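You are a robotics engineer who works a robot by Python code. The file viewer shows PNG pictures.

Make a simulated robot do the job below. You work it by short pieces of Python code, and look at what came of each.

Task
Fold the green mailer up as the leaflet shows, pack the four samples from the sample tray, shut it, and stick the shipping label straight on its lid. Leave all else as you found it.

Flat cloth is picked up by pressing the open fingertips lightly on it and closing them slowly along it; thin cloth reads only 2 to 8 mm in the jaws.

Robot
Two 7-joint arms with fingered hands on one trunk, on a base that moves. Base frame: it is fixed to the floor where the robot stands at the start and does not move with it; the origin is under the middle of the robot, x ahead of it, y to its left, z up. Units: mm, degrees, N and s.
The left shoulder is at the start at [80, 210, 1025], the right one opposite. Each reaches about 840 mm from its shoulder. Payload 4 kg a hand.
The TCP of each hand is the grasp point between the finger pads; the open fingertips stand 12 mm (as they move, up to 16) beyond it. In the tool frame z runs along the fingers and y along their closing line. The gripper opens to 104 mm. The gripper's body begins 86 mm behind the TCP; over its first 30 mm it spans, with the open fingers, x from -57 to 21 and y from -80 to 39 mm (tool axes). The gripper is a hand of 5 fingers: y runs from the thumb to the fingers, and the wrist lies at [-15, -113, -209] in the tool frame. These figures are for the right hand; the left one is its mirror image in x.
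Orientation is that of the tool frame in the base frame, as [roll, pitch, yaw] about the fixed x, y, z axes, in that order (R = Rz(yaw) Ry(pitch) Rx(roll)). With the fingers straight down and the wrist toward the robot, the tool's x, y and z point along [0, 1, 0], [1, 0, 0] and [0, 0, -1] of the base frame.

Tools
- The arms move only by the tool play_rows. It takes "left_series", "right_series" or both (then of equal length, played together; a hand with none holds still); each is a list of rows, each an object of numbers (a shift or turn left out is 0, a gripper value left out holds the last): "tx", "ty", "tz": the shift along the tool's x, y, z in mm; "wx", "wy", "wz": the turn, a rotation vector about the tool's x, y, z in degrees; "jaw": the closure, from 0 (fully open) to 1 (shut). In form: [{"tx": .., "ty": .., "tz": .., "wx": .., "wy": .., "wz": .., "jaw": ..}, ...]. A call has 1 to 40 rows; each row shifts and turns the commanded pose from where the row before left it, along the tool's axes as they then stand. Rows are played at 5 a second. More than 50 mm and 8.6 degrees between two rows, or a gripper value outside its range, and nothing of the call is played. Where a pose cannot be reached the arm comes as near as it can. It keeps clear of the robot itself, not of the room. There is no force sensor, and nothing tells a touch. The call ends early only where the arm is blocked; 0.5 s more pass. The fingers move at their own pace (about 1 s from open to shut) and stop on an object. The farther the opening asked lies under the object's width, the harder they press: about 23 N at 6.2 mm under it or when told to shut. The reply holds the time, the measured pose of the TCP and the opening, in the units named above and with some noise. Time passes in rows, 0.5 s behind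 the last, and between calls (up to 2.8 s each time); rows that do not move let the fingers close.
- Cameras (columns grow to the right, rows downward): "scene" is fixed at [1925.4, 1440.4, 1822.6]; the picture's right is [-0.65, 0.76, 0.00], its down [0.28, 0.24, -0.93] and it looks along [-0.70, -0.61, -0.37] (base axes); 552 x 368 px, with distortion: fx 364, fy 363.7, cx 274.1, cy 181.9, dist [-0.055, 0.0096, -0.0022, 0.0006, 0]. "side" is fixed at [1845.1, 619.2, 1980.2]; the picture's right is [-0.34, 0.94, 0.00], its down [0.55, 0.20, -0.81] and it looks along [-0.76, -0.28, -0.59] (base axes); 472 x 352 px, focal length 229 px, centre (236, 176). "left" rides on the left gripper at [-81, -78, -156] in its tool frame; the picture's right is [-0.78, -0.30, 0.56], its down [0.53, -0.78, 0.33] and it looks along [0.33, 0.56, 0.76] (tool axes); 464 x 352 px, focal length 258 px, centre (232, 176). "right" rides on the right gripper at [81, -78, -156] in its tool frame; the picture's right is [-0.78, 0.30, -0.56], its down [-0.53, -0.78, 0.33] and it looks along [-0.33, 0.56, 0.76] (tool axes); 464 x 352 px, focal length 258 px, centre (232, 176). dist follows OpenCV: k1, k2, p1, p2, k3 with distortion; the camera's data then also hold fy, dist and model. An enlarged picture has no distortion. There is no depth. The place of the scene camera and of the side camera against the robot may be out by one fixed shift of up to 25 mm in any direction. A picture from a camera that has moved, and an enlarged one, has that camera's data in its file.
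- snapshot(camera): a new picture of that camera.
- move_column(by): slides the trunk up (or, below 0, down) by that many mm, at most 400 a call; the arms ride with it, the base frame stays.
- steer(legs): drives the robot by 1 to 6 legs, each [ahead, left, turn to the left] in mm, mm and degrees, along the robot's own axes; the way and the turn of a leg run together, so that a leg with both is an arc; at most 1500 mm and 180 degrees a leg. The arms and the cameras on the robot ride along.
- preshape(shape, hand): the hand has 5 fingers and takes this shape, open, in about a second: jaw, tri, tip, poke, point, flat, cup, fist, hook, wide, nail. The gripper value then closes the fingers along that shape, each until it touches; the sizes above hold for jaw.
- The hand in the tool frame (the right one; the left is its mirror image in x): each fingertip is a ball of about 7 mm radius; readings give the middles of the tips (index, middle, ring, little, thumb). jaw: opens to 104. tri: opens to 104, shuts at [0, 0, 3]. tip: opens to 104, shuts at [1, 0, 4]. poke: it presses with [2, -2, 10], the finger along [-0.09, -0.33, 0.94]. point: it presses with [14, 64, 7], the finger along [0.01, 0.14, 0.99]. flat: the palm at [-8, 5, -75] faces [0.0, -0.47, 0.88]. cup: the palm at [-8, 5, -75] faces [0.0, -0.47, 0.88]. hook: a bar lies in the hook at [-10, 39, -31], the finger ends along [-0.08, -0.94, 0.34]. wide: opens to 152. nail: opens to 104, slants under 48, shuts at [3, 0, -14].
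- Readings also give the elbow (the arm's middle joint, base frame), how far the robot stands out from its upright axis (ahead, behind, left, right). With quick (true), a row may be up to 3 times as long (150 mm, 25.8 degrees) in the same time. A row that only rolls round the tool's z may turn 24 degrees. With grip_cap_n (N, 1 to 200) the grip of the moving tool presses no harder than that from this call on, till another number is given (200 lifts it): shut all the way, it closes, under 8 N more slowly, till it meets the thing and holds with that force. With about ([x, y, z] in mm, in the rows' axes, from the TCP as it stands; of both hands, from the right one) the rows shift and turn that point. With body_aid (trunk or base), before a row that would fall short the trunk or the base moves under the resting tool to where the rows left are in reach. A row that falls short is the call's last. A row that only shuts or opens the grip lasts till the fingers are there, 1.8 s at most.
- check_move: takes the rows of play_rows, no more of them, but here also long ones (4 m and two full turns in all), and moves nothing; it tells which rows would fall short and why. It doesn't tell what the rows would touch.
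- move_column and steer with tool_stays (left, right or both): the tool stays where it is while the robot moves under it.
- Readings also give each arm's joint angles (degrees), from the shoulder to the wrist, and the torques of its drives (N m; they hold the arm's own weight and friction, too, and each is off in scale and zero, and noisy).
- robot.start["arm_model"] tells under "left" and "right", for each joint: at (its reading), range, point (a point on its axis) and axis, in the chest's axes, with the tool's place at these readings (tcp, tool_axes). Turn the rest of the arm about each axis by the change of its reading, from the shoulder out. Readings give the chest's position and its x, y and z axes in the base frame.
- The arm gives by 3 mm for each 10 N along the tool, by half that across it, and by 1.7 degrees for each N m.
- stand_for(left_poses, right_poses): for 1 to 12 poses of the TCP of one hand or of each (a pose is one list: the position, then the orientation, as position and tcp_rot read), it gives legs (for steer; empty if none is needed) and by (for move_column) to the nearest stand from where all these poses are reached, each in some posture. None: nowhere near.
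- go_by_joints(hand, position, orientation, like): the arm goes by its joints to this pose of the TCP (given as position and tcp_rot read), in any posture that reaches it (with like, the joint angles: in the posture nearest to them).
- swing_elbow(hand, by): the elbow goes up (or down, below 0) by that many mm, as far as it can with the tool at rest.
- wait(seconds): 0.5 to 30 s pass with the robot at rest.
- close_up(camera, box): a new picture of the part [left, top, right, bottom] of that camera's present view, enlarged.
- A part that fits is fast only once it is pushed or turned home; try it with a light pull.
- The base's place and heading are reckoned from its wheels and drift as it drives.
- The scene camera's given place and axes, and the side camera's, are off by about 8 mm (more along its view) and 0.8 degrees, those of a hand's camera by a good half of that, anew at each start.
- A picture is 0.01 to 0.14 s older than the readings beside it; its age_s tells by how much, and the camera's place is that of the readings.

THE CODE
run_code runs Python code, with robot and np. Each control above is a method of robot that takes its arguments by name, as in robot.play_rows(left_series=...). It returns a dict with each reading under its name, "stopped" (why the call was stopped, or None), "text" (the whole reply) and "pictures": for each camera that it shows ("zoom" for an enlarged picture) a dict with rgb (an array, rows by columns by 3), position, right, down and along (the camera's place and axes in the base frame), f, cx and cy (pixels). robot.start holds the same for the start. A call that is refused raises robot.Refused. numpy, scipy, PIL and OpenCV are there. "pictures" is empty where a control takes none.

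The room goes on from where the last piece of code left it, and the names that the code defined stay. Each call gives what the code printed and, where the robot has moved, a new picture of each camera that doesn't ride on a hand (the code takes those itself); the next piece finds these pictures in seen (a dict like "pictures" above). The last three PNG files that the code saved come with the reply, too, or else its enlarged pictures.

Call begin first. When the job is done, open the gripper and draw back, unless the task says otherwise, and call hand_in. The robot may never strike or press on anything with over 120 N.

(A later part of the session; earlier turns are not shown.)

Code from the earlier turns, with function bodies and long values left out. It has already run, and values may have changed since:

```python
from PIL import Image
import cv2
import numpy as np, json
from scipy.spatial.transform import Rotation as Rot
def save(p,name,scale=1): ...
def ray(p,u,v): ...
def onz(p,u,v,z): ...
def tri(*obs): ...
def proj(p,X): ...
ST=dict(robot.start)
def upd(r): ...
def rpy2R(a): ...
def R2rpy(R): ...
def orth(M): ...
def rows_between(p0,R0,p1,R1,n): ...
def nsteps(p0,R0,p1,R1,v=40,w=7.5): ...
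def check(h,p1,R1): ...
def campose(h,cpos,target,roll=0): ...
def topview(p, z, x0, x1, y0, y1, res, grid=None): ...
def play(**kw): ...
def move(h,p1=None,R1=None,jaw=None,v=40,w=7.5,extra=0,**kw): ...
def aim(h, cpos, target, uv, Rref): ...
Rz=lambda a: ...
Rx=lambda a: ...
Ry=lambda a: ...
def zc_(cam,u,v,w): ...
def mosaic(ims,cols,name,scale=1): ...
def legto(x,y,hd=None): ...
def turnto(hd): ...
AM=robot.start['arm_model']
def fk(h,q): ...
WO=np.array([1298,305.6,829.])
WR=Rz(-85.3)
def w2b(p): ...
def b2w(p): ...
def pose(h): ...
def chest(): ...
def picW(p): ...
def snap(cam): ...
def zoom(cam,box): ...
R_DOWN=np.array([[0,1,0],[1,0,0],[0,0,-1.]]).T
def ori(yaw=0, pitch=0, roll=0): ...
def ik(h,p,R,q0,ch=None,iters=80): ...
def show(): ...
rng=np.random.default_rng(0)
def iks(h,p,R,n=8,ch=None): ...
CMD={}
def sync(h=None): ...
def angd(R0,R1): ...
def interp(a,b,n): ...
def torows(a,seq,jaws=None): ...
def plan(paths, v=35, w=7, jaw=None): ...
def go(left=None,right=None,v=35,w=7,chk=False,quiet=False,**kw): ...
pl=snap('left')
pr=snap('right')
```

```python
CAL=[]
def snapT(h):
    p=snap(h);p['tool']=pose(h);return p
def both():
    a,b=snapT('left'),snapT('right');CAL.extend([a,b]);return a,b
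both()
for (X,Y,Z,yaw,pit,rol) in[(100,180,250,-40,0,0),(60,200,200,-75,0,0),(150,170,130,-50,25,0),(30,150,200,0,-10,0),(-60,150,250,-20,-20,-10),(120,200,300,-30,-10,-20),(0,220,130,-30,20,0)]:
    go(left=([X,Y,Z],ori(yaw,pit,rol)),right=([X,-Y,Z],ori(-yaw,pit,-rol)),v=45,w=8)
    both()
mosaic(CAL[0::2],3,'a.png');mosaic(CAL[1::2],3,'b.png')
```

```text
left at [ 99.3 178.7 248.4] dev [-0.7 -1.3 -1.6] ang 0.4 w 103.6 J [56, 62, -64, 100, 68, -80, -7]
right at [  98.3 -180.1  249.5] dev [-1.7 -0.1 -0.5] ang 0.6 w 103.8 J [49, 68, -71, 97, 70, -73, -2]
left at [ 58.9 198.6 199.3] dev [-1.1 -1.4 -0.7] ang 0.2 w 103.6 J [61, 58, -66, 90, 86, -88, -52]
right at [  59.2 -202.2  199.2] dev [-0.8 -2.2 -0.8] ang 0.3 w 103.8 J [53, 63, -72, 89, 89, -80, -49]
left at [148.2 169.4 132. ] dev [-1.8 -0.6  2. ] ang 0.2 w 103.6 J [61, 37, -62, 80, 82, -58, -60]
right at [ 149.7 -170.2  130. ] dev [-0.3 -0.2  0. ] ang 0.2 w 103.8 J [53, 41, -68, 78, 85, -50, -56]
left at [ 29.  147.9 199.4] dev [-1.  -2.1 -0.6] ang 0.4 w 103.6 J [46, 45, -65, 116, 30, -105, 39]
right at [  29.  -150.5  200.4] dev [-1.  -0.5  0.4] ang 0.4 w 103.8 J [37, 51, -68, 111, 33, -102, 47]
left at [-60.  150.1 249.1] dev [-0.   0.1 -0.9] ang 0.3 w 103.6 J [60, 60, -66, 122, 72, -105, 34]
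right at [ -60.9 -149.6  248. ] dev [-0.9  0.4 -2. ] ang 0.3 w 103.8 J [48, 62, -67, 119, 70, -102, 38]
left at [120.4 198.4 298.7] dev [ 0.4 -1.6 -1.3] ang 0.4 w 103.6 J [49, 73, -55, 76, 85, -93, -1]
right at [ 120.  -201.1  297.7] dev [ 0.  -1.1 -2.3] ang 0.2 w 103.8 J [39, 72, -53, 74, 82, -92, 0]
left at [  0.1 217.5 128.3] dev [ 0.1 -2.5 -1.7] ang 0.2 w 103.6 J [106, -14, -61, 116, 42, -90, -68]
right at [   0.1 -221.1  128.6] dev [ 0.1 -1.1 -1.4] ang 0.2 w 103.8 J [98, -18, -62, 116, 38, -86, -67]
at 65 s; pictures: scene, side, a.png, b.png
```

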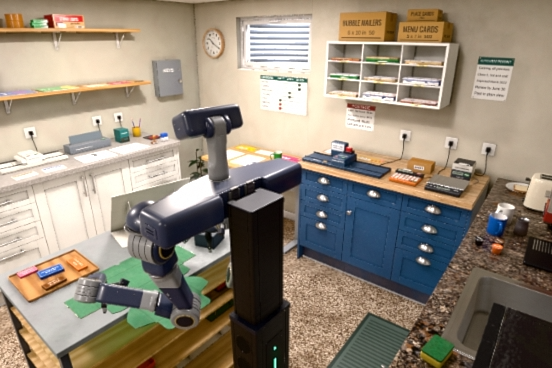

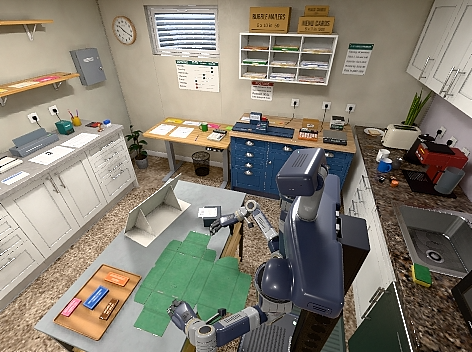

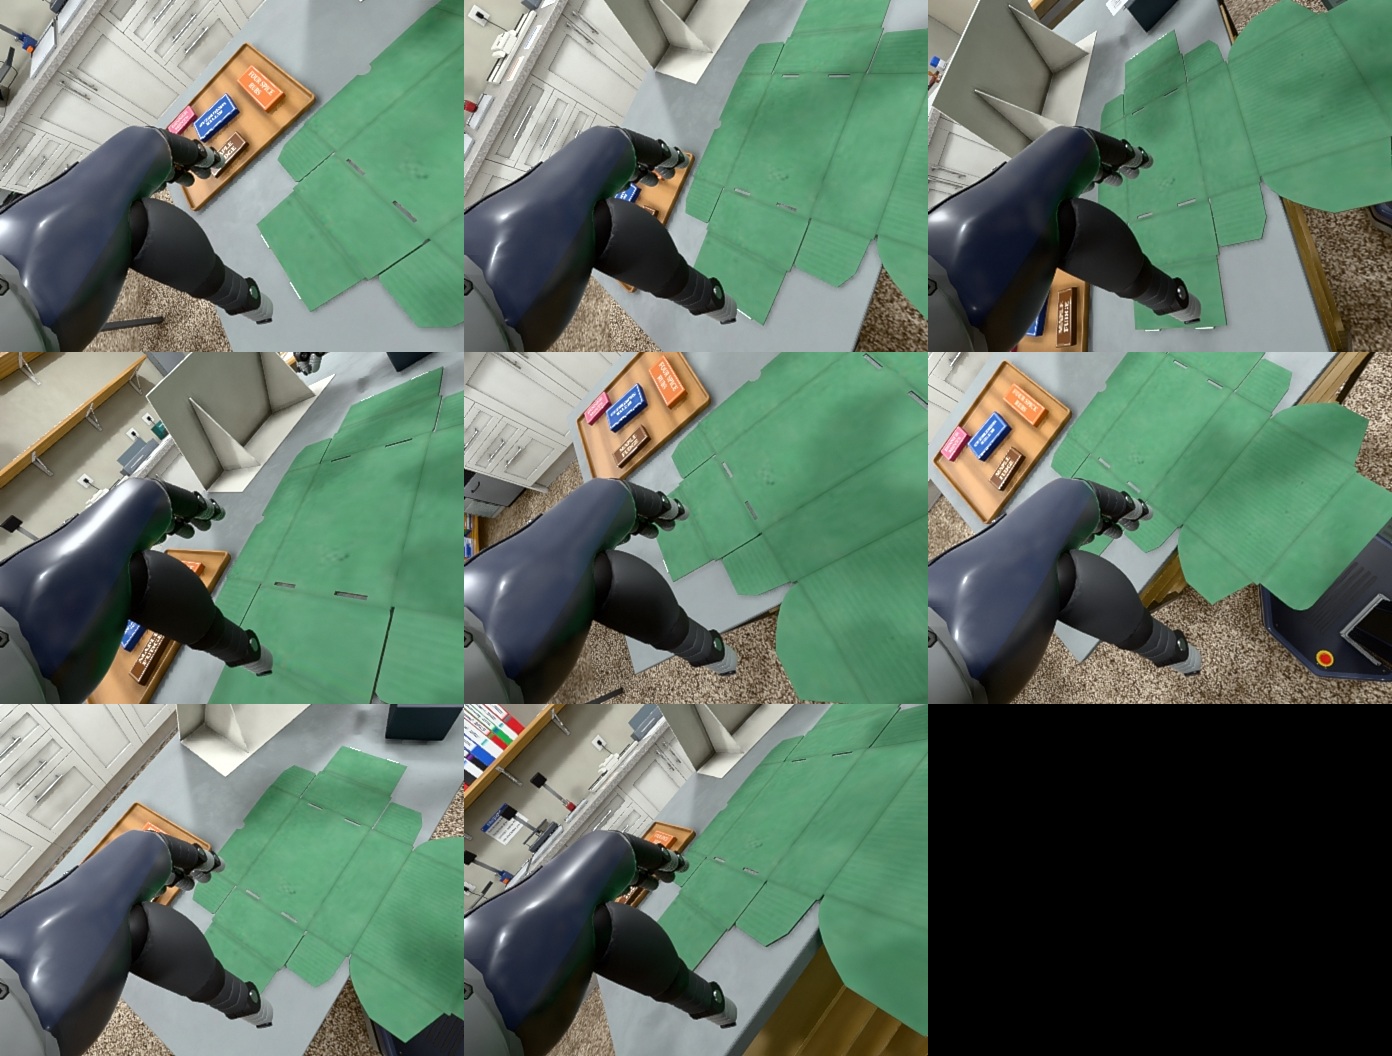

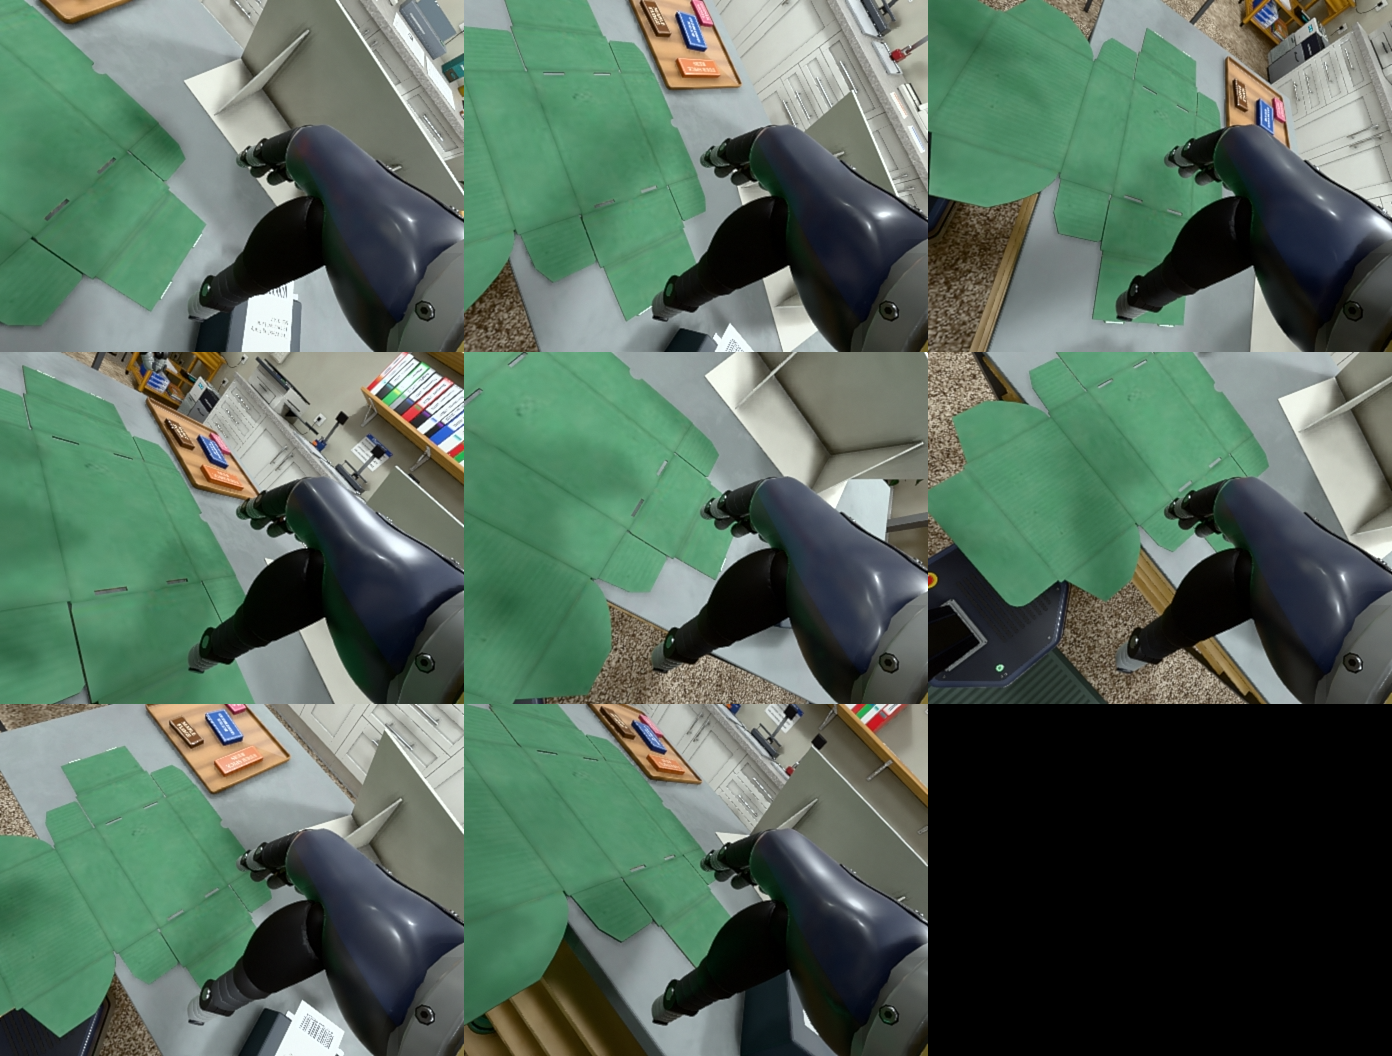

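```python
def handmask(h):
    m=np.zeros((352,464),np.uint8)
    poly=np.array([(0,200),(60,160),(110,125),(150,120),(230,148),(230,172),(195,192),(180,200),(225,260),(280,295),(278,330),(250,330),(180,300),(130,280),(95,352),(0,352)])
    if h=='right':poly=np.stack([463-poly[:,0],poly[:,1]],1)
    cv2.fillPoly(m,[poly],1);return m
HM={h:handmask(h) for h in('left','right')}
def planeview(p,O,U,V,nu,nv,mask=False):
    # pixel (r,c) -> O+U*c+V*r
    c,r=np.meshgrid(np.arange(nu),np.arange(nv))
    P=np.array(O,float)+c.reshape(-1,1)*np.array(U,float)+r.reshape(-1,1)*np.array(V,float)
    uv=proj(p,P).astype(np.float32)-0.5
    uv[(P-p['position'])@p['along']<=0]=-100
    mx,my=uv[:,0].reshape(c.shape),uv[:,1].reshape(c.shape)
    im=cv2.remap(np.asarray(p['rgb']).astype(np.uint8),mx,my,cv2.INTER_CUBIC)
    if mask:
        base=1-HM[p['cam']] if p.get('cam') in HM and abs(p['f']-257.5)<1 else np.ones(p['rgb'].shape[:2],np.uint8)
        return im,cv2.remap(base,mx,my,cv2.INTER_NEAREST)>0
    return im
def top(ps,z,X0,X1,Y0,Y1,res=1,grid=50):
    # picture up = +X, picture left = +Y
    if isinstance(ps,dict):ps=[ps]
    nu,nv=int((Y1-Y0)/res),int((X1-X0)/res);L=[]
    for p in ps:
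        im,m=planeview(p,[X1,Y1,z],[0,-res,0],[-res,0,0],nu,nv,True)
        im=im.astype(np.float32)
        if len(ps)>1: im[~m]=np.nan
        L.append(im)
    import warnings
    with warnings.catch_warnings():
        warnings.simplefilter('ignore');im=np.nan_to_num(np.nanmedian(np.array(L),0)).astype(np.uint8)
    if grid:
        ov=im.copy()
        for y in np.arange(np.ceil(Y0/grid)*grid,Y1,grid):
            c=int(round((Y1-y)/res));cv2.line(ov,(c,0),(c,nv),(255,255,0),1)
        for x in np.arange(np.ceil(X0/grid)*grid,X1,grid):
            c=int(round((X1-x)/res));cv2.line(ov,(0,c),(nu,c),(255,255,0),1)
        im=cv2.addWeighted(im,0.78,ov,0.22,0)
        for y in np.arange(np.ceil(Y0/grid)*grid,Y1,grid):
            c=int(round((Y1-y)/res));cv2.putText(im,str(int(y)),(c+2,12),0,0.4,(255,0,0),1)
        for x in np.arange(np.ceil(X0/grid)*grid,X1,grid):
            c=int(round((X1-x)/res));cv2.putText(im,str(int(x)),(2,c-2),0,0.4,(255,0,0),1)
    return im
Image.fromarray(top(CAL,0,-250,400,-330,330,0.6)).save('a.png')
```

```text
at 65 s; pictures: a.png
```

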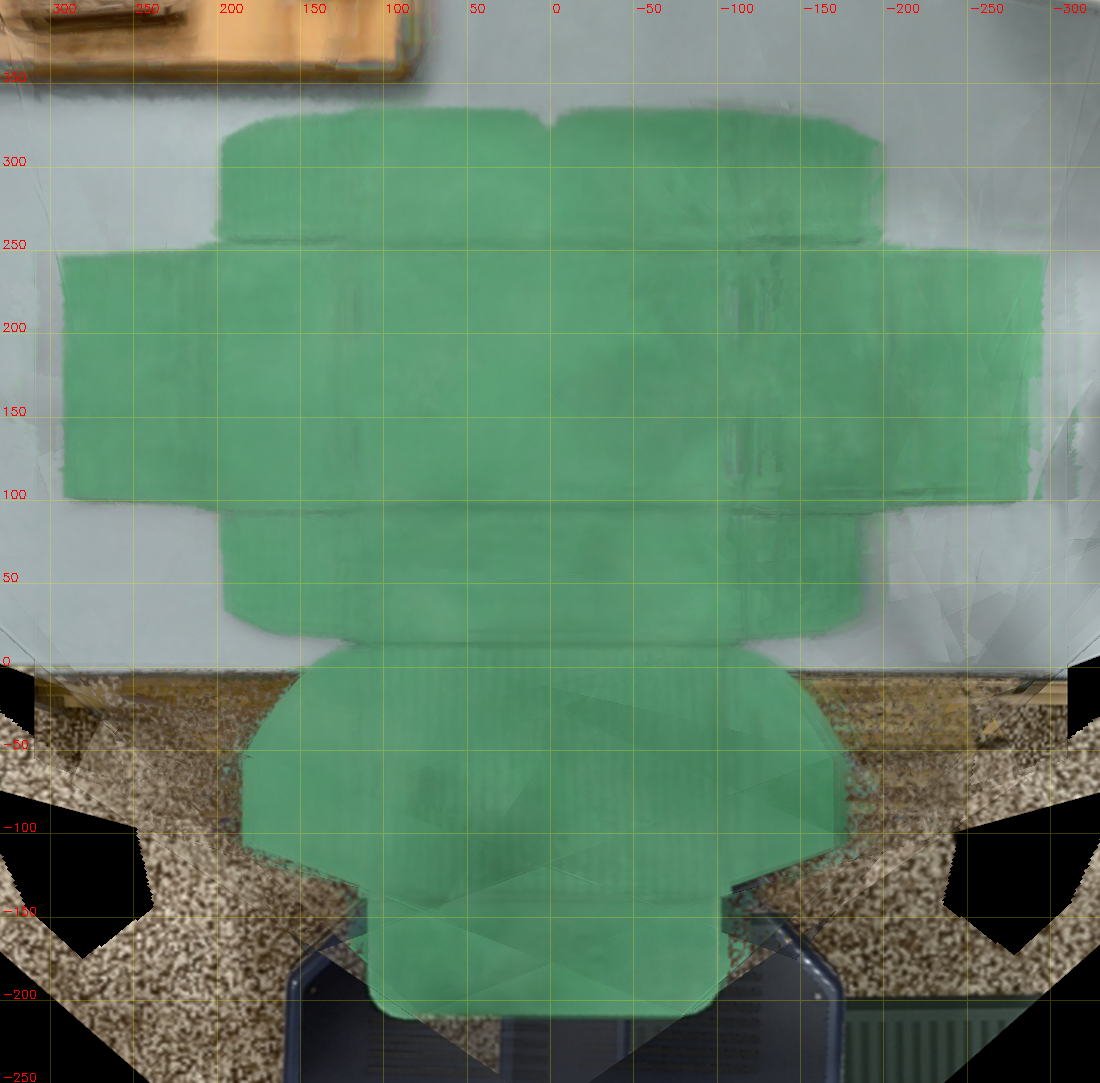

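```python
from scipy.optimize import least_squares
def green(im):
    im=im.astype(np.float32);return (im[...,1]-0.5*(im[...,0]+im[...,2]))/(im.sum(-1)+30)*10
CORR={h:np.zeros(6) for h in('left','right')}
def corr(p,c=None):
    if p.get('cam') not in CORR:return p
    c=CORR[p['cam']] if c is None else c
    q=dict(p);raw=p.get('raw') or {k:p[k] for k in('position','right','down','along')};q['raw']=raw
    C=np.stack([raw['right'],raw['down'],raw['along']],1)
    q['position']=raw['position']+C@c[:3];C=C@Rot.from_rotvec(np.radians(c[3:])).as_matrix()
    q['right'],q['down'],q['along']=C.T
    return q
anch=[(248,288),(102,288),(248,-288),(102,-288),(255,198),(255,-195),(93,198),(93,-192),(328,0),(316,195),(316,-192),(32,195),(32,-188),(15,122),(15,-118),(218,120),(132,120),(218,-116),(132,-116),(-107,183),(-107,-178),(-138,112),(-138,-105)]
def measure(z,S=14,Hh=20,res=0.5):
    ps=[corr(p) for p in CAL];obs=[]
    for ai,(X,Y) in enumerate(anch):
        n=int(2*(Hh+S)/res);L=[]
        for k,p in enumerate(ps):
            im,m=planeview(p,[X+Hh+S,Y+Hh+S,z],[0,-res,0],[-res,0,0],n,n,True)
            s=int(S/res)
            if m[s//2:-s//2,s//2:-s//2].all():L.append((k,np.clip(green(im),0,1.2),np.linalg.norm(p['position']-[X,Y,z])/(p['position'][2]/np.linalg.norm(p['position']-[X,Y,z]))))
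        if len(L)<3:continue
        ref=min(L,key=lambda t:t[2])[1][s:-s,s:-s]
        for k,g,_ in L:
            c=cv2.matchTemplate(g,ref,cv2.TM_CCOEFF_NORMED);_,mx,_,(u,v)=cv2.minMaxLoc(c)
            if mx>0.7 and 0<u<2*s and 0<v<2*s:
                P=[X-(v-s)*res,Y-(u-s)*res,z];obs.append((ai,k,proj(ps[k],P)[0]))
    return obs
z0=9
for it in range(2):
    obs=measure(z0,S=14 if it==0 else 8)
    def res(x):
        ps=[corr(p,x[:6] if p['cam']=='left' else x[6:12]) for p in CAL];A=x[13:].reshape(-1,3);r=[]
        for ai,k,uv in obs:r.extend(proj(ps[k],A[ai]+[0,0,x[12]])[0]-uv)
        return np.r_[r,x[[0,1,2,6,7,8]]/4,x[[3,4,5,9,10,11]]/0.5,A[:19,2]/0.7,A[19:,2]/20,(A[:,:2]-np.array(anch)).ravel()/100]
    x0=np.r_[CORR['left'],CORR['right'],z0,np.c_[np.array(anch),np.zeros(len(anch))].ravel()]
    s=least_squares(res,x0,loss='soft_l1');x=s.x
    CORR['left'],CORR['right'],z0=x[:6],x[6:12],x[12]
    print(len(obs),np.round(x[:13],2).tolist(),np.sqrt(np.mean(s.fun[:2*len(obs)]**2)),x[13:].reshape(-1,3)[:,2])
Image.fromarray(top([corr(p) for p in CAL],z0,-250,400,-330,330,0.6)).save('a.png')
```

```text
151 [3.01, 0.17, -1.08, -0.34, 0.06, 0.37, 1.29, 3.32, -1.72, -0.11, -0.5, 0.01, 8.2] 0.4597223601225428 [ 0.   0.   0.1 -0.   0.   0.1 -0.1 -0.1  0.4  0.1  0.1  0.  -0.1 -0.3
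 -0.4 -0.   0.1  0.   0.1  0.   0.   0.   0. ]
157 [3.21, 0.13, -1.11, -0.35, 0.04, 0.4, 1.24, 3.5, -1.5, -0.09, -0.52, 0.01, 8.16] 0.4765969387541672 [-0.   0.   0.1 -0.   0.   0.  -0.   0.   0.4  0.1  0.2  0.  -0.1 -0.3
 -0.4 -0.1  0.  -0.  -0.1  0.   0.   0.   0. ]
at 65 s; pictures: a.png
```

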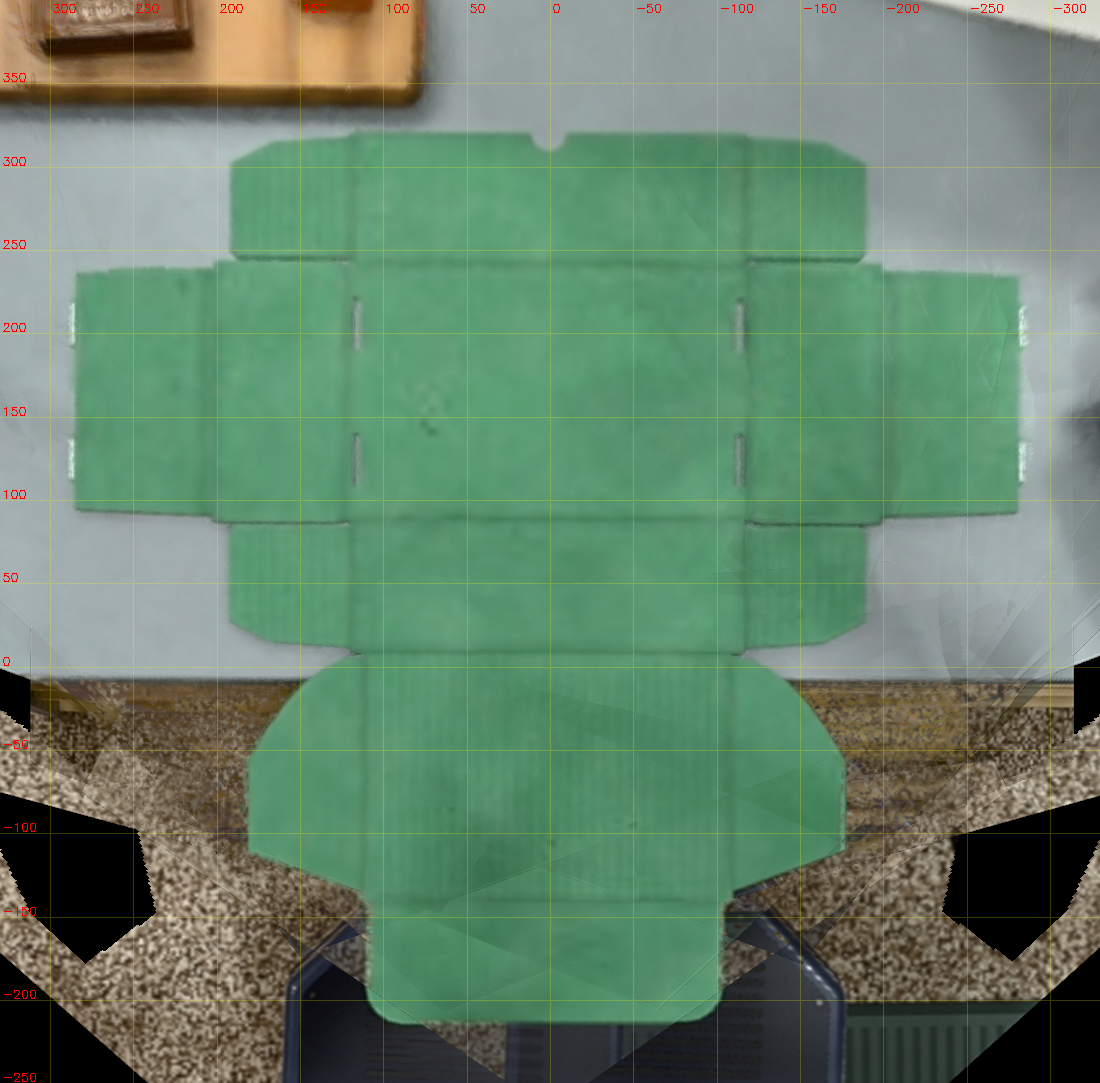

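```python
dW=np.array([-8,1,6.]);WO=WO+WR@dW
for h in CMD:CMD[h]=(CMD[h][0]-dW,CMD[h][1])
CAL=[dict(p,position=p['position']-dW) for p in CAL]
def snap(cam):
    p=picW(robot.snapshot(camera=cam)['pictures'][cam]);p['cam']=cam;return corr(p)
def zoom(cam,box):
    p=picW(robot.close_up(camera=cam,box=[float(b) for b in box])['pictures']['zoom']);p['cam']=cam;return p
# enlarged pictures share the camera's axes? check
a=picW(robot.snapshot(camera='left')['pictures']['left']);b=zoom('left',[200,100,400,250])
print(a['along'],b['along'],b['f'],b['cx'],b['cy'],a['position'],b['position'])
def zoom(cam,box):
    p=picW(robot.close_up(camera=cam,box=[float(b) for b in box])['pictures']['zoom']);p['cam']=cam;return corr(p)
go(left=([150,230,250],ori(-10)),right=([150,-230,250],ori(10)))
show()
```

```text
[ 0.8 -0.1 -0.5] [ 0.8 -0.1 -0.5] 597.5 74.2 178.3 [-141.9  210.7  242.2] [-141.9  210.7  242.2]
left at [148.5 229.  245.8] dev [-1.5 -1.  -4.2] ang 0.2 w 103.6 J [49, 56, -53, 97, 43, -89, 13]
right at [ 149.9 -231.4  246.1] dev [-0.1 -1.4 -3.9] ang 0.3 w 103.8 J [39, 56, -52, 94, 41, -88, 16]
left [148.5 229.  245.8] y [0.99, -0.17, 0.0] z [0.0, 0.0, -1.0] w 103.6 J [49.4, 55.9, -52.6, 97.4, 42.7, -88.6, 13.0] elb [-178.   373.4  282. ]
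right [ 149.9 -231.4  246.1] y [0.98, 0.18, -0.0] z [-0.0, -0.0, -1.0] w 103.8 J [39.1, 56.2, -51.7, 94.3, 40.6, -87.6, 15.7] elb [-177.1 -406.3  282.3]
base [1242.6, 727.4, -87.2] chestW [-407.1  -11.7  458.5] t 67.1
at 67 s; pictures: scene, side, 095_zoom.png
```

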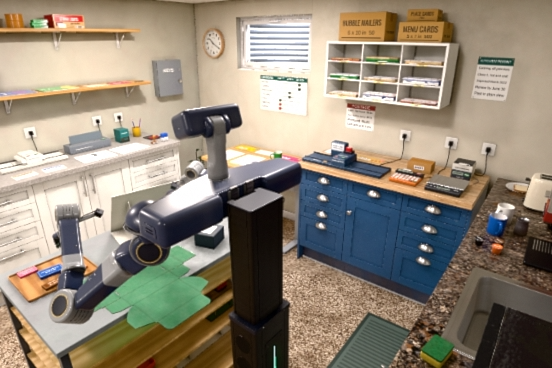

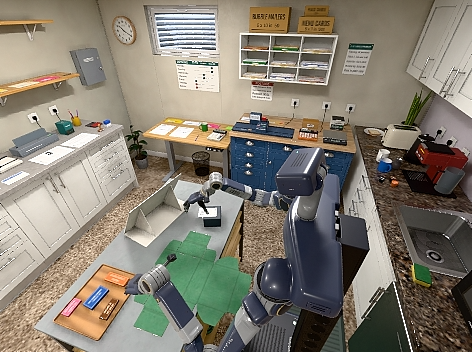

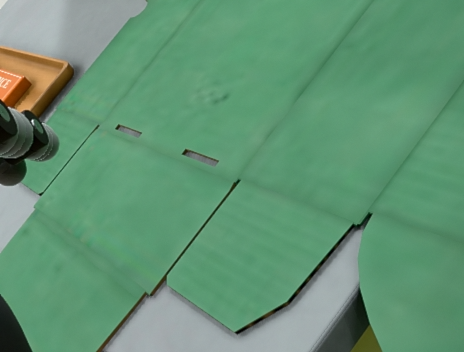

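```python
p,R=aim('right',[90,-260,260],[130,120,260],(150,110),ori(60,30))
print(p,R)
go(left=([150,120,200],ori(0)),right=(p,R),chk=True)
go(left=([150,120,200],ori(0)),right=(p,R))
def shape(h,s):
    r=upd(robot.preshape(shape=s,hand=h));return r
def jaw(n=1,**k):
    cap=k.pop('cap',None);kw={} if cap is None else dict(grip_cap_n=cap)
    r=upd(robot.play_rows(**{h+'_series':[dict(jaw=float(v))]*n for h,v in k.items()},**kw))
    for h in k:print(h,'w',ST[h+'_grip_width'],'tips',ST[h+'_fingertips'])
def look(cam,P,wmm=200):
    p=snap(cam);uv=proj(p,P)[0];d=(np.array(P)-p['position'])@p['along']
    return zc_(cam,uv[0],uv[1],min(460,max(50,wmm*p['f']/d)))
ims=[]
for s,j in[('jaw',0),('jaw',1),('nail',0.6),('nail',1),('poke',0),('point',0),('hook',0),('flat',0),('tip',1)]:
    shape('left',s);print(s,j);jaw(left=j);ims.append(look('right',[135,120,260],300))
mosaic(ims,3,'a.png')
```

```text
[ 192.1 -104.4  217.2] [[-1.   0.2  0.1]
 [ 0.2  0.6  0.8]
 [ 0.1  0.8 -0.6]]
every row is in reach
left at [150.4 118.  199. ] dev [ 0.4 -2.  -1. ] ang 0.2 w 103.6 J [34, 50, -60, 98, 23, -90, 38]
right at [ 189.4 -104.4  217.6] dev [-2.7  0.   0.4] ang 0.4 w 103.8 J [20, 54, -30, 35, 113, -86, -90]
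jaw 0
left w 103.6 tips [[-5.8, 58.4, 3.0], [10.8, 58.9, 4.0], [27.5, 59.7, -0.2], [43.2, 57.0, -19.1], [0.7, -59.6, 2.4]]
jaw 1
left w 0.1 tips [[-5.1, 2.2, 3.3], [11.7, 2.2, 3.4], [26.7, 4.8, -0.2], [43.4, 5.9, -11.7], [-0.7, -5.5, 2.6]]
nail 0.6
left w 41.6 tips [[-0.9, 28.3, -13.9], [9.5, -3.9, -46.8], [25.5, -6.5, -56.6], [35.8, -7.9, -62.6], [-0.5, -28.5, -14.8]]
nail 1
left w 37.6 tips [[-1.8, 26.6, -14.3], [9.5, -3.9, -46.8], [24.7, -6.5, -55.2], [35.8, -7.9, -62.6], [-0.9, -25.7, -15.4]]
poke 0
left w 0.0 tips [[-2.5, 0.8, 3.0], [9.4, -4.3, -47.0], [25.1, -6.9, -54.9], [38.2, -7.7, -61.1], [-5.5, -2.7, -41.4]]
point 0
left w 0.0 tips [[-13.6, 59.6, 3.3], [10.3, -7.0, -57.1], [25.2, -9.0, -62.3], [37.1, -10.3, -66.2], [-17.9, 30.6, -27.3]]
hook 0
left w 39.8 tips [[-8.1, 33.2, -16.6], [10.2, 36.6, -9.3], [27.2, 31.1, -15.9], [46.3, 21.4, -29.5], [-50.2, 48.7, -41.6]]
flat 0
left w 96.1 tips [[-12.0, 95.6, -23.7], [11.2, 106.4, -19.4], [32.8, 96.4, -23.5], [55.5, 74.9, -35.7], [-40.2, 56.4, -46.5]]
tip 1
left w 0.0 tips [[-2.2, 4.6, 4.6], [9.2, -4.1, -46.9], [25.4, -6.5, -55.4], [36.7, -8.5, -62.1], [0.0, -7.1, 4.2]]
at 100 s; pictures: scene, side, a.png
```

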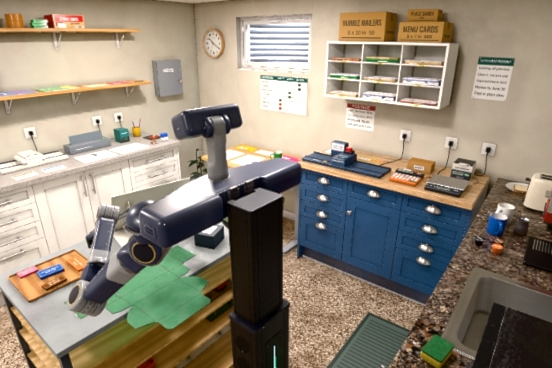

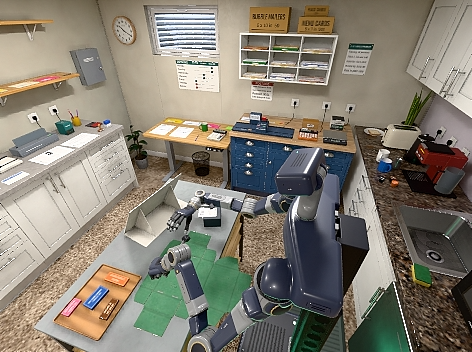

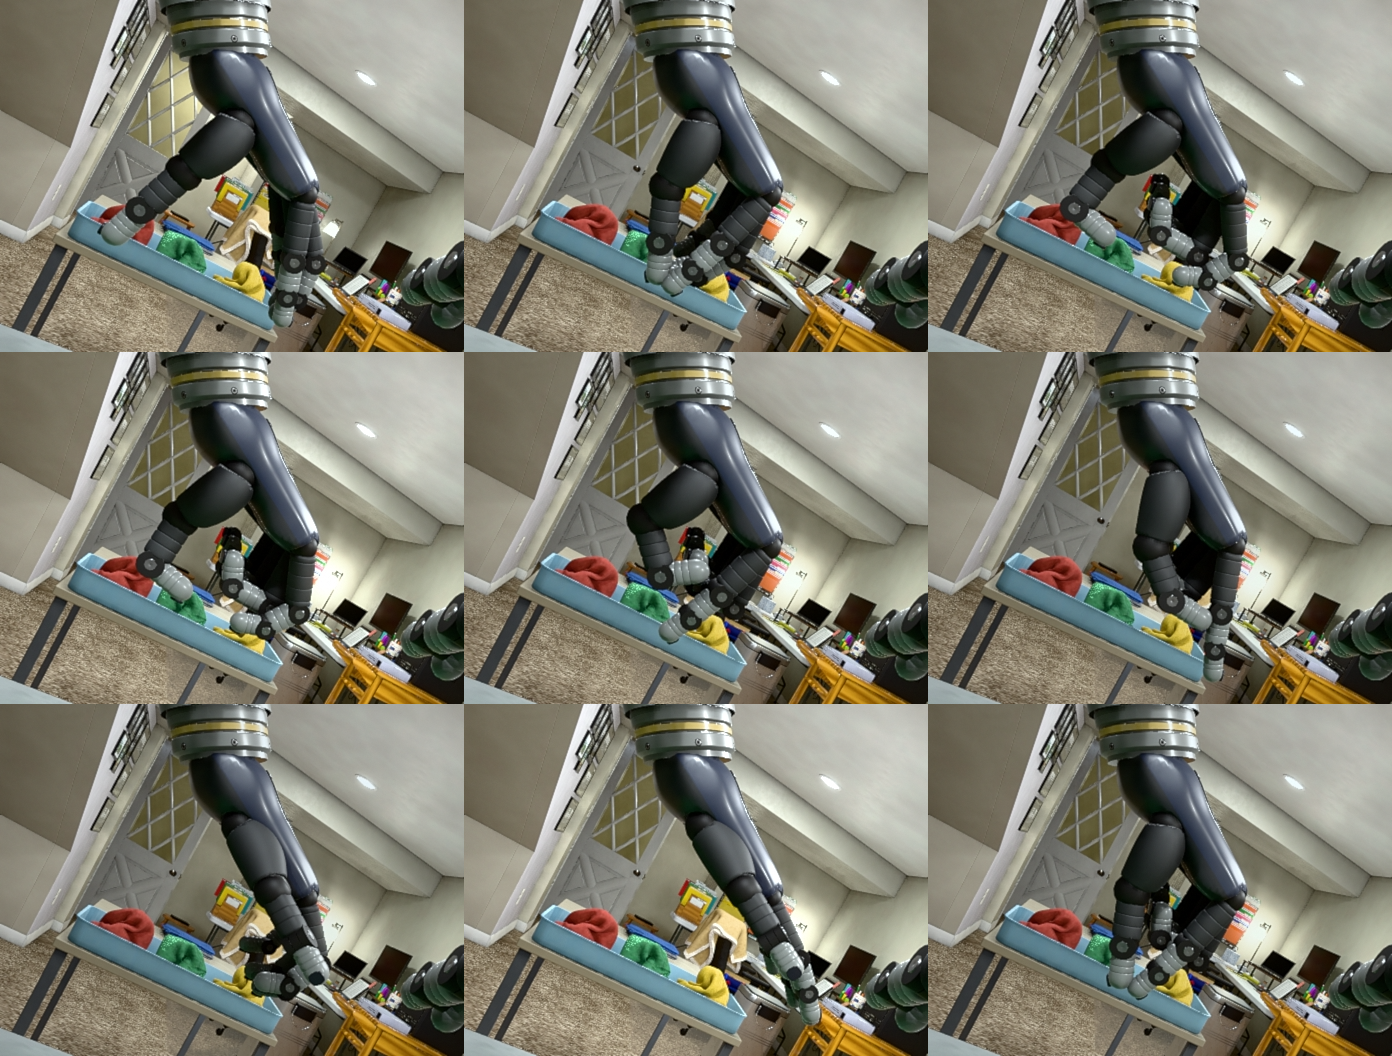

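```python
shape('left','nail');ims=[]
for j in(0.3,0.58,0.8,1):
    jaw(3,left=j);ims.append(look('right',[150,120,215],110))
mosaic(ims,2,'a.png',1.3)
shape('left','jaw')
```

```text
left w 72.0 tips [[0.1, 42.9, 4.3], [8.0, -3.9, -46.7], [25.4, -6.5, -55.4], [37.1, -7.7, -61.8], [-0.2, -44.0, 3.5]]
left w 42.9 tips [[-1.1, 29.5, -13.1], [8.0, -3.9, -46.7], [25.4, -6.5, -55.4], [36.0, -8.4, -60.5], [-1.1, -29.1, -14.7]]
left w 21.6 tips [[-3.0, 18.2, -14.0], [8.0, -3.9, -46.7], [25.4, -6.5, -55.4], [35.1, -7.9, -61.4], [-2.2, -18.5, -14.7]]
left w 0.0 tips [[-4.9, 3.4, -14.4], [8.3, -4.4, -51.2], [25.1, -7.5, -57.9], [36.1, -7.7, -65.4], [-1.4, -6.0, -15.2]]
at 109 s; pictures: scene, side, a.png
```

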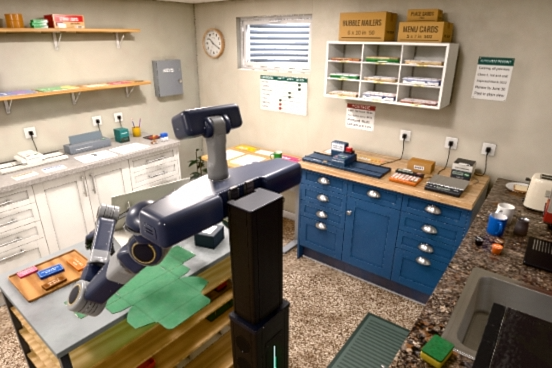

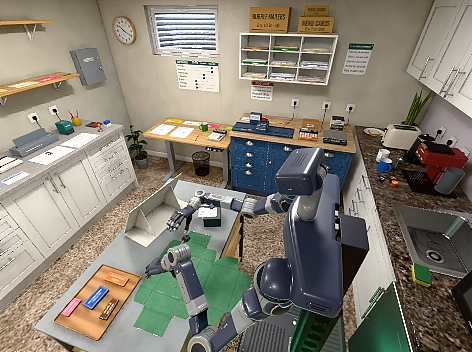

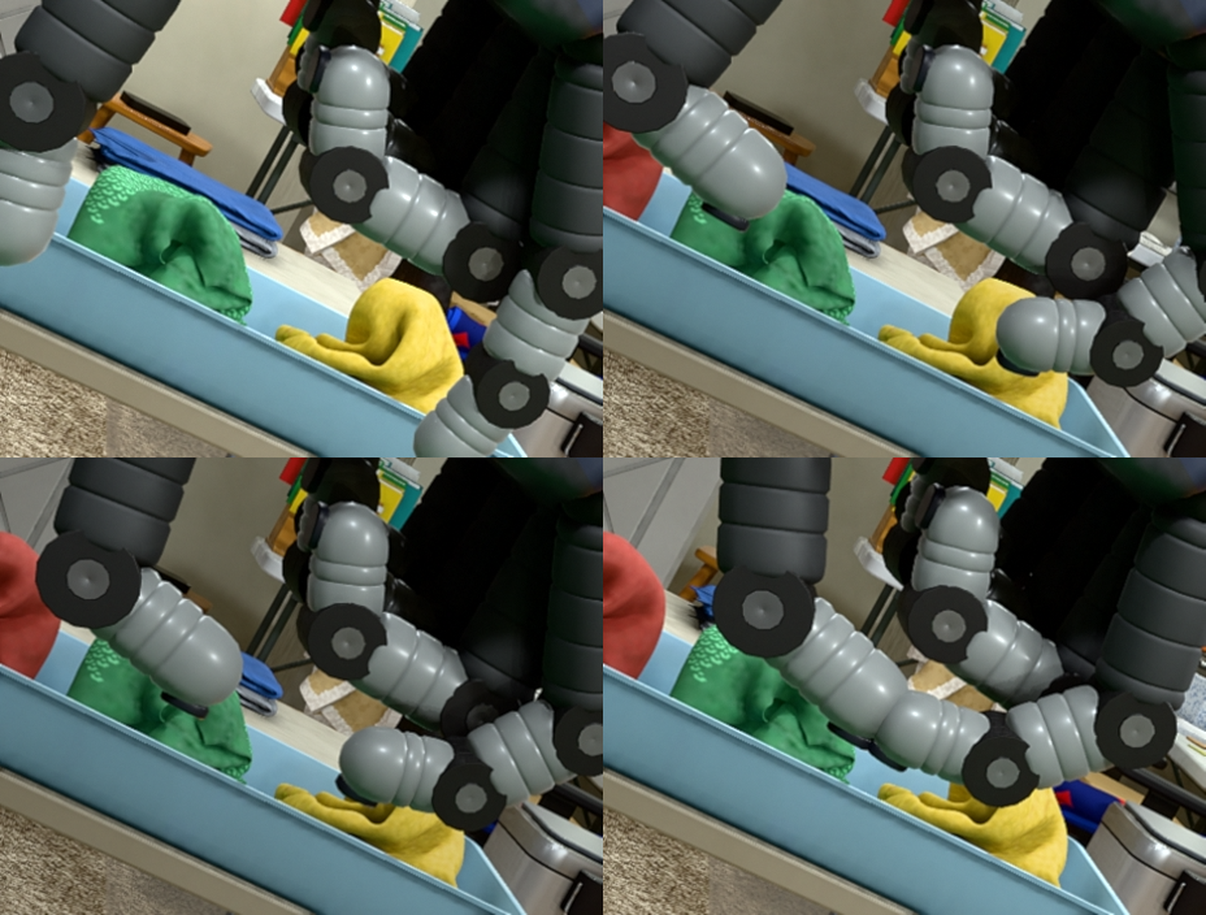

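```python
import time
def avg(n=3):
    L={h:[] for h in CMD}
    for i in range(n):
        upd(robot.wait(seconds=0.5))
        for h in CMD:L[h].append(pose(h))
    return {h:(np.mean([a[0] for a in L[h]],0),orth(np.mean([a[1] for a in L[h]],0))) for h in CMD}
def resync(*hs):
    a=avg(4)
    for h in hs or CMD:
        print('resync',h,a[h][0]-CMD[h][0],round(angd(a[h][1],CMD[h][1]),2));CMD[h]=a[h]
go(left=([100,300,200],ori(-20)),right=([200,-80,120],ori(70),1))
resync()
go(right=([200,-80,30],ori(70),1))
for z in(20,16,14,12,10,8):
    go(right=([200,-80,z],ori(70)),quiet=True);a=avg(2)['right'];print(z,a[0],ST['right_joint torques'],ST['right_fingertips'][0])
```

```text
left at [ 97.9 300.2 198.1] dev [-2.1  0.2 -1.9] ang 0.1 w 101.4 J [68, 47, -56, 100, 52, -85, -12]
right at [198.6 -81.2 119.5] dev [-1.4 -1.2 -0.5] ang 0.3 w 25.2 J [16, 62, -58, 50, 78, -68, -53]
resync left [-2.   0.3 -1.9] 0.1
resync right [-1.4 -1.1 -0.5] 0.32
right at [199.6 -79.7  29.4] dev [-0.4  0.3 -0.6] ang 0.4 w 0.2 J [11, 56, -56, 37, 78, -59, -64]
20 [199.  -79.3  21.2] [0.89, 18.8, 3.37, 4.92, 0.47, 0.34, 0.1] [7.1, 3.9, 4.0]
16 [200.3 -79.5  19.6] [0.85, 17.16, 2.36, 3.66, -0.01, 0.67, -0.03] [7.1, 3.9, 4.0]
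14 [200.3 -79.3  19.5] [0.62, 15.18, 1.47, 3.11, -0.11, 0.41, -0.06] [7.3, 2.3, 3.9]
12 [201.5 -78.   20.2] [0.51, 13.62, 1.16, 2.29, -0.42, 0.79, -0.05] [7.5, 0.9, 4.0]
10 [200.  -78.2  18.6] [0.67, 11.24, 0.16, 1.78, -0.64, 0.66, -0.15] [7.1, 0.7, 3.3]
8 [200.1 -78.2  18.5] [0.55, 9.85, -0.49, 0.51, -1.09, 0.75, -0.22] [7.1, 0.7, 3.3]
at 127 s; pictures: scene, side
```

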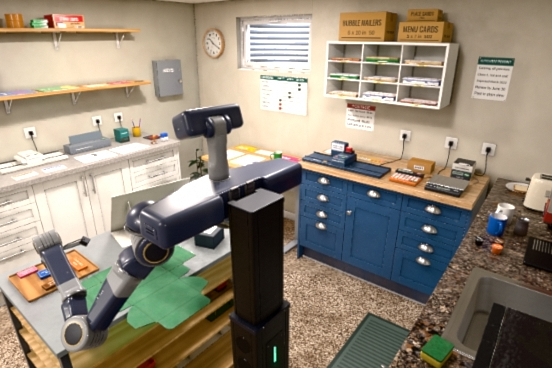

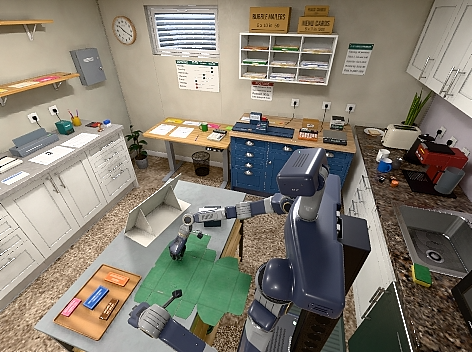

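```python
go(right=([200,-80,16],ori(70)))
go(left=([120,200,110],ori(-60,30)))
def tips(h):
    p,R=pose(h);return p+np.array(ST[h+'_fingertips'])@R.T
def mark(p,Ps,col=(255,0,0),sc=2,r=3):
    im=np.array(Image.fromarray(np.asarray(p['rgb']).astype(np.uint8)).resize((int(p['rgb'].shape[1]*sc),int(p['rgb'].shape[0]*sc)),Image.LANCZOS))
    for uv in proj(p,Ps):cv2.circle(im,(int(uv[0]*sc),int(uv[1]*sc)),r,col,-1)
    return im
z=look('left',[200,-80,20],130);T=tips('right');print(T)
Image.fromarray(mark(z,np.r_[T,T*[1,1,0]+[0,0,2.2]])).save('a.png')
z=look('right',[200,-80,20],100)
Image.fromarray(mark(z,T)).save('b.png')
```

```text
right at [201.2 -79.3  19.9] dev [1.2 0.7 3.9] ang 0.4 w 0.2 J [9, 55, -55, 34, 78, -58, -67]
left at [121.  199.4 111.3] dev [ 1.  -0.6  1.3] ang 0.3 w 101.4 J [63, 33, -52, 74, 90, -74, -79]
[[195.3 -74.7  15.7]
 [213.1 -81.   16.5]
 [227.6 -85.2  20. ]
 [243.7 -88.4  32.3]
 [203.4 -80.2  19.6]]
at 130 s; pictures: scene, side, a.png, b.png
```

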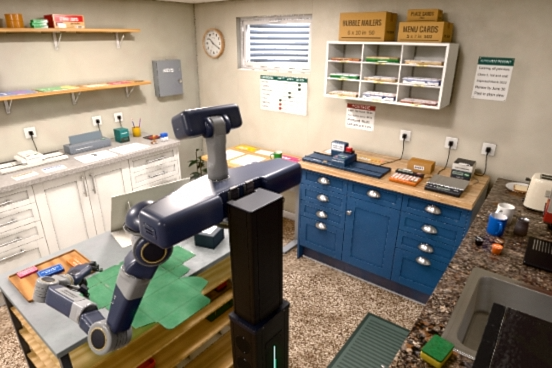

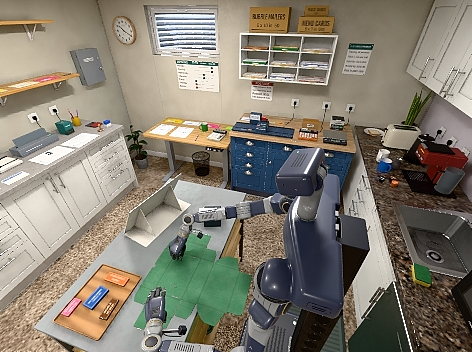

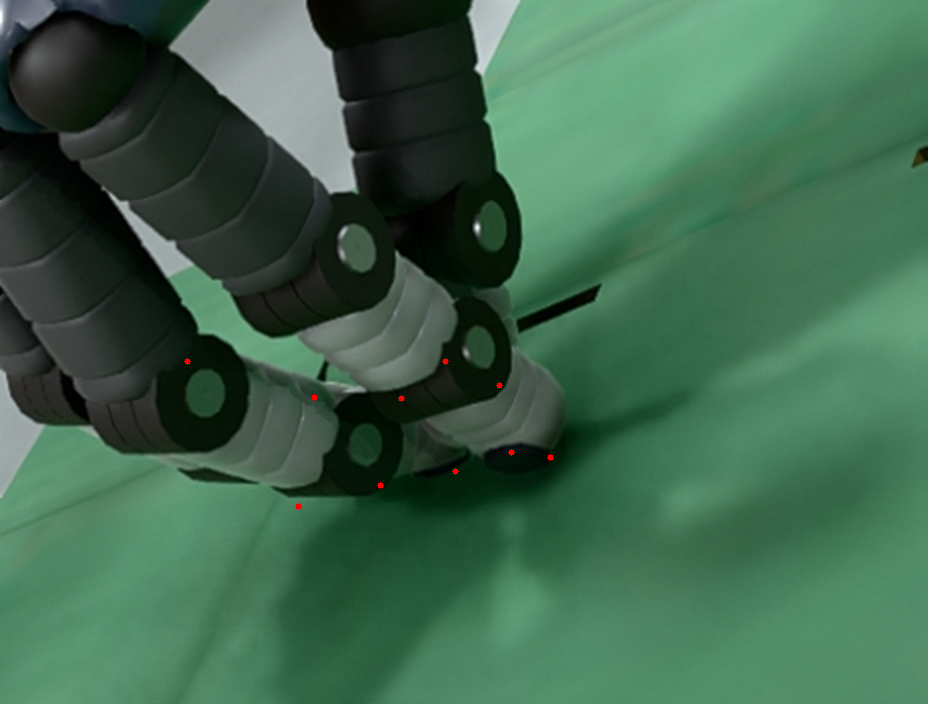

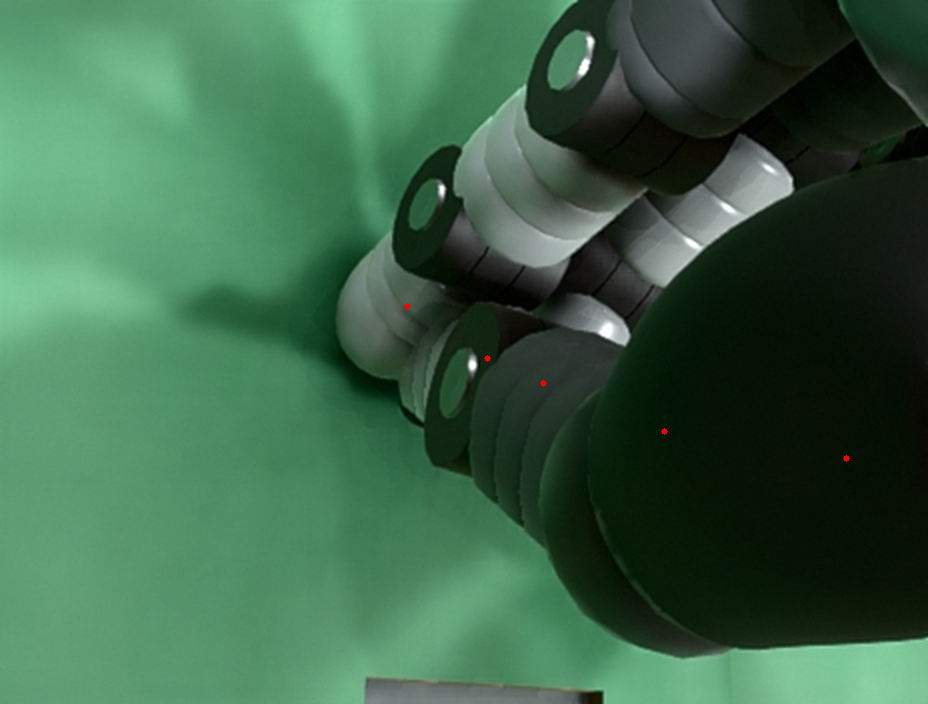

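```python
go(right=([180,-100,80],ori(70),0),left=([60,320,130],ori(-60,30)))
def frame(y,z):
    z=np.array(z,float);z/=np.linalg.norm(z);y=np.array(y,float);y-=z*(y@z);y/=np.linalg.norm(y);return np.stack([np.cross(y,z),y,z],1)
def cs(a): return np.cos(np.radians(a)),np.sin(np.radians(a))
def pathik(h,seq,dz=0,dx=0,q0=None,pr=True,dy=0):
    c,C=chest();ch=(c+[dx,dy,dz],C);q=np.array(ST[h+'_joint angles']) if q0 is None else np.array(q0,float);out=[]
    for wp in seq:
        q,e,m,pts=ik(h,wp[0],wp[1],q,ch,50);out.append((q,e,m))
        if pr:print('   ',np.round(q).astype(int).tolist(),'err',round(e,1),'marg',round(m),'elb',pts[3],'wr',pts[5])
    return out
def wallpt(th,s,Y,off): # point behind the back wall's plane
    c,sn=cs(th);return np.array([97.2-s*c-off*sn,Y,3+s*sn-off*c])
for dz in(0,-100):
    print('dz',dz,'opt1');seq=[]
    for th in(0,30,60,90):
        ph=45+th*0.4;c,s=cs(ph);R=frame([s,0,c],[0,-1,-0.0])
        seq.append((wallpt(th,165,128,10)-R@[0,-60,2],R))
    pathik('left',seq,dz)
    print('opt2');seq=[]
    for th in(0,30,60,90):
        ph=10+th*0.5;c,s=cs(ph);R=frame([-s,0,-c],[0,-1,0])
        seq.append((wallpt(th,165,128,10)-R@[10,59,4],R))
    pathik('left',seq,dz)
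    print('right');pathik('right',[([210,-55,15],ori(y)) for y in(70,90,100)],dz)
```

```text
left at [ 62.1 319.8 134. ] dev [ 2.1 -0.2  4. ] ang 0.4 w 101.4 J [76, 38, -49, 70, 95, -92, -84]
right at [180.6 -99.   81.1] dev [0.6 1.  1.1] ang 0.3 w 95.6 J [20, 56, -59, 53, 75, -66, -55]
dz 0 opt1
    [44, 17, -22, 23, 116, -109, -87] err 0.0 marg 6 elb [-277.6  246.   164.5] wr [-95.  339.2 -55.4]
    [50, 5, -19, 58, 110, -97, -54] err 0.0 marg 18 elb [-326.   202.6  156.6] wr [-87.4 339.2  35.2]
    [44, 9, -18, 68, 107, -83, -32] err 0.0 marg 32 elb [-308.4  216.6  157.7] wr [-38.5 339.2 107.8]
    [32, 22, -12, 60, 103, -73, -18] err 0.0 marg 42 elb [-247.   243.3  170.6] wr [ 36.8 339.2 144.8]
opt2
    [85, 16, -70, 81, 66, -105, 86] err 0.0 marg 10 elb [-335.3  272.1  166.8] wr [-42.8 341.2 163.6]
    [74, 52, -94, 80, 109, -89, 110] err 0.0 marg 26 elb [-268.8  425.   271.5] wr [ 17.6 341.3 235.2]
    [54, 62, -85, 62, 123, -99, 121] err 0.0 marg 16 elb [-176.2  414.1  313.6] wr [113.  341.3 276.2]
    [18, 72, -52, 2, 102, -115, 113] err 70.1 marg 0 elb [-59.  287.3 349.1] wr [226.1 343.  272. ]
right
    [1, 58, -47, 24, 76, -57, -70] err 0.0 marg 22 elb [ -95.3 -254.6  287. ] wr [ 185.2 -166.8  224.2]
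    [-14, 75, -33, 2, 79, -66, -109] err 232.2 marg 0 elb [ -58.3 -178.9  363.2] wr [ 227.3 -103.8  306.8]
    [-10, 71, -32, 2, 71, -74, -107] err 76.5 marg 0 elb [ -63.6 -199.1  342.7] wr [ 221.9 -145.1  265.5]
dz -100 opt1
    [59, 3, -26, 62, 113, -103, -61] err 0.0 marg 12 elb [-334.5  196.2   56.7] wr [-95.  339.2 -55.4]
    [50, 0, -16, 82, 109, -92, -35] err 0.0 marg 23 elb [-343.   182.6   57.4] wr [-87.3 339.2  35.2]
    [44, 9, -17, 88, 104, -79, -14] err 0.0 marg 36 elb [-308.4  216.7   57.7] wr [-38.5 339.2 107.7]
    [36, 24, -17, 78, 99, -70, 1] err 0.0 marg 45 elb [-243.1  255.4   74. ] wr [ 36.8 339.2 144.8]
opt2
    [89, 49, -97, 96, 101, -85, 104] err 0.0 marg 18 elb [-332.5  421.3  159.3] wr [-42.8 341.3 163.6]
    [74, 65, -91, 91, 121, -88, 121] err 0.0 marg 27 elb [-259.   458.7  228.2] wr [ 17.6 341.3 235.2]
    [56, 73, -82, 70, 133, -100, 132] err 0.0 marg 15 elb [-171.8  436.5  262.7] wr [113.  341.3 276.1]
    [30, 78, -75, 26, 135, -115, 133] err 45.4 marg 0 elb [-74.3 347.7 288.1] wr [225.8 342.  271.3]
right
    [9, 63, -54, 42, 76, -66, -54] err 0.0 marg 40 elb [ -87.4 -292.7  210.7] wr [ 185.2 -166.8  224.2]
    [0, 70, -47, 21, 81, -77, -83] err 0.0 marg 19 elb [ -63.8 -250.1  242.2] wr [ 224.9 -168.5  224.2]
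    [-9, 78, -38, 2, 76, -82, -102] err 50.4 marg 0 elb [ -49.5 -202.8  282.6] wr [ 243.6 -148.8  243.5]
at 132 s; pictures: scene, side
```

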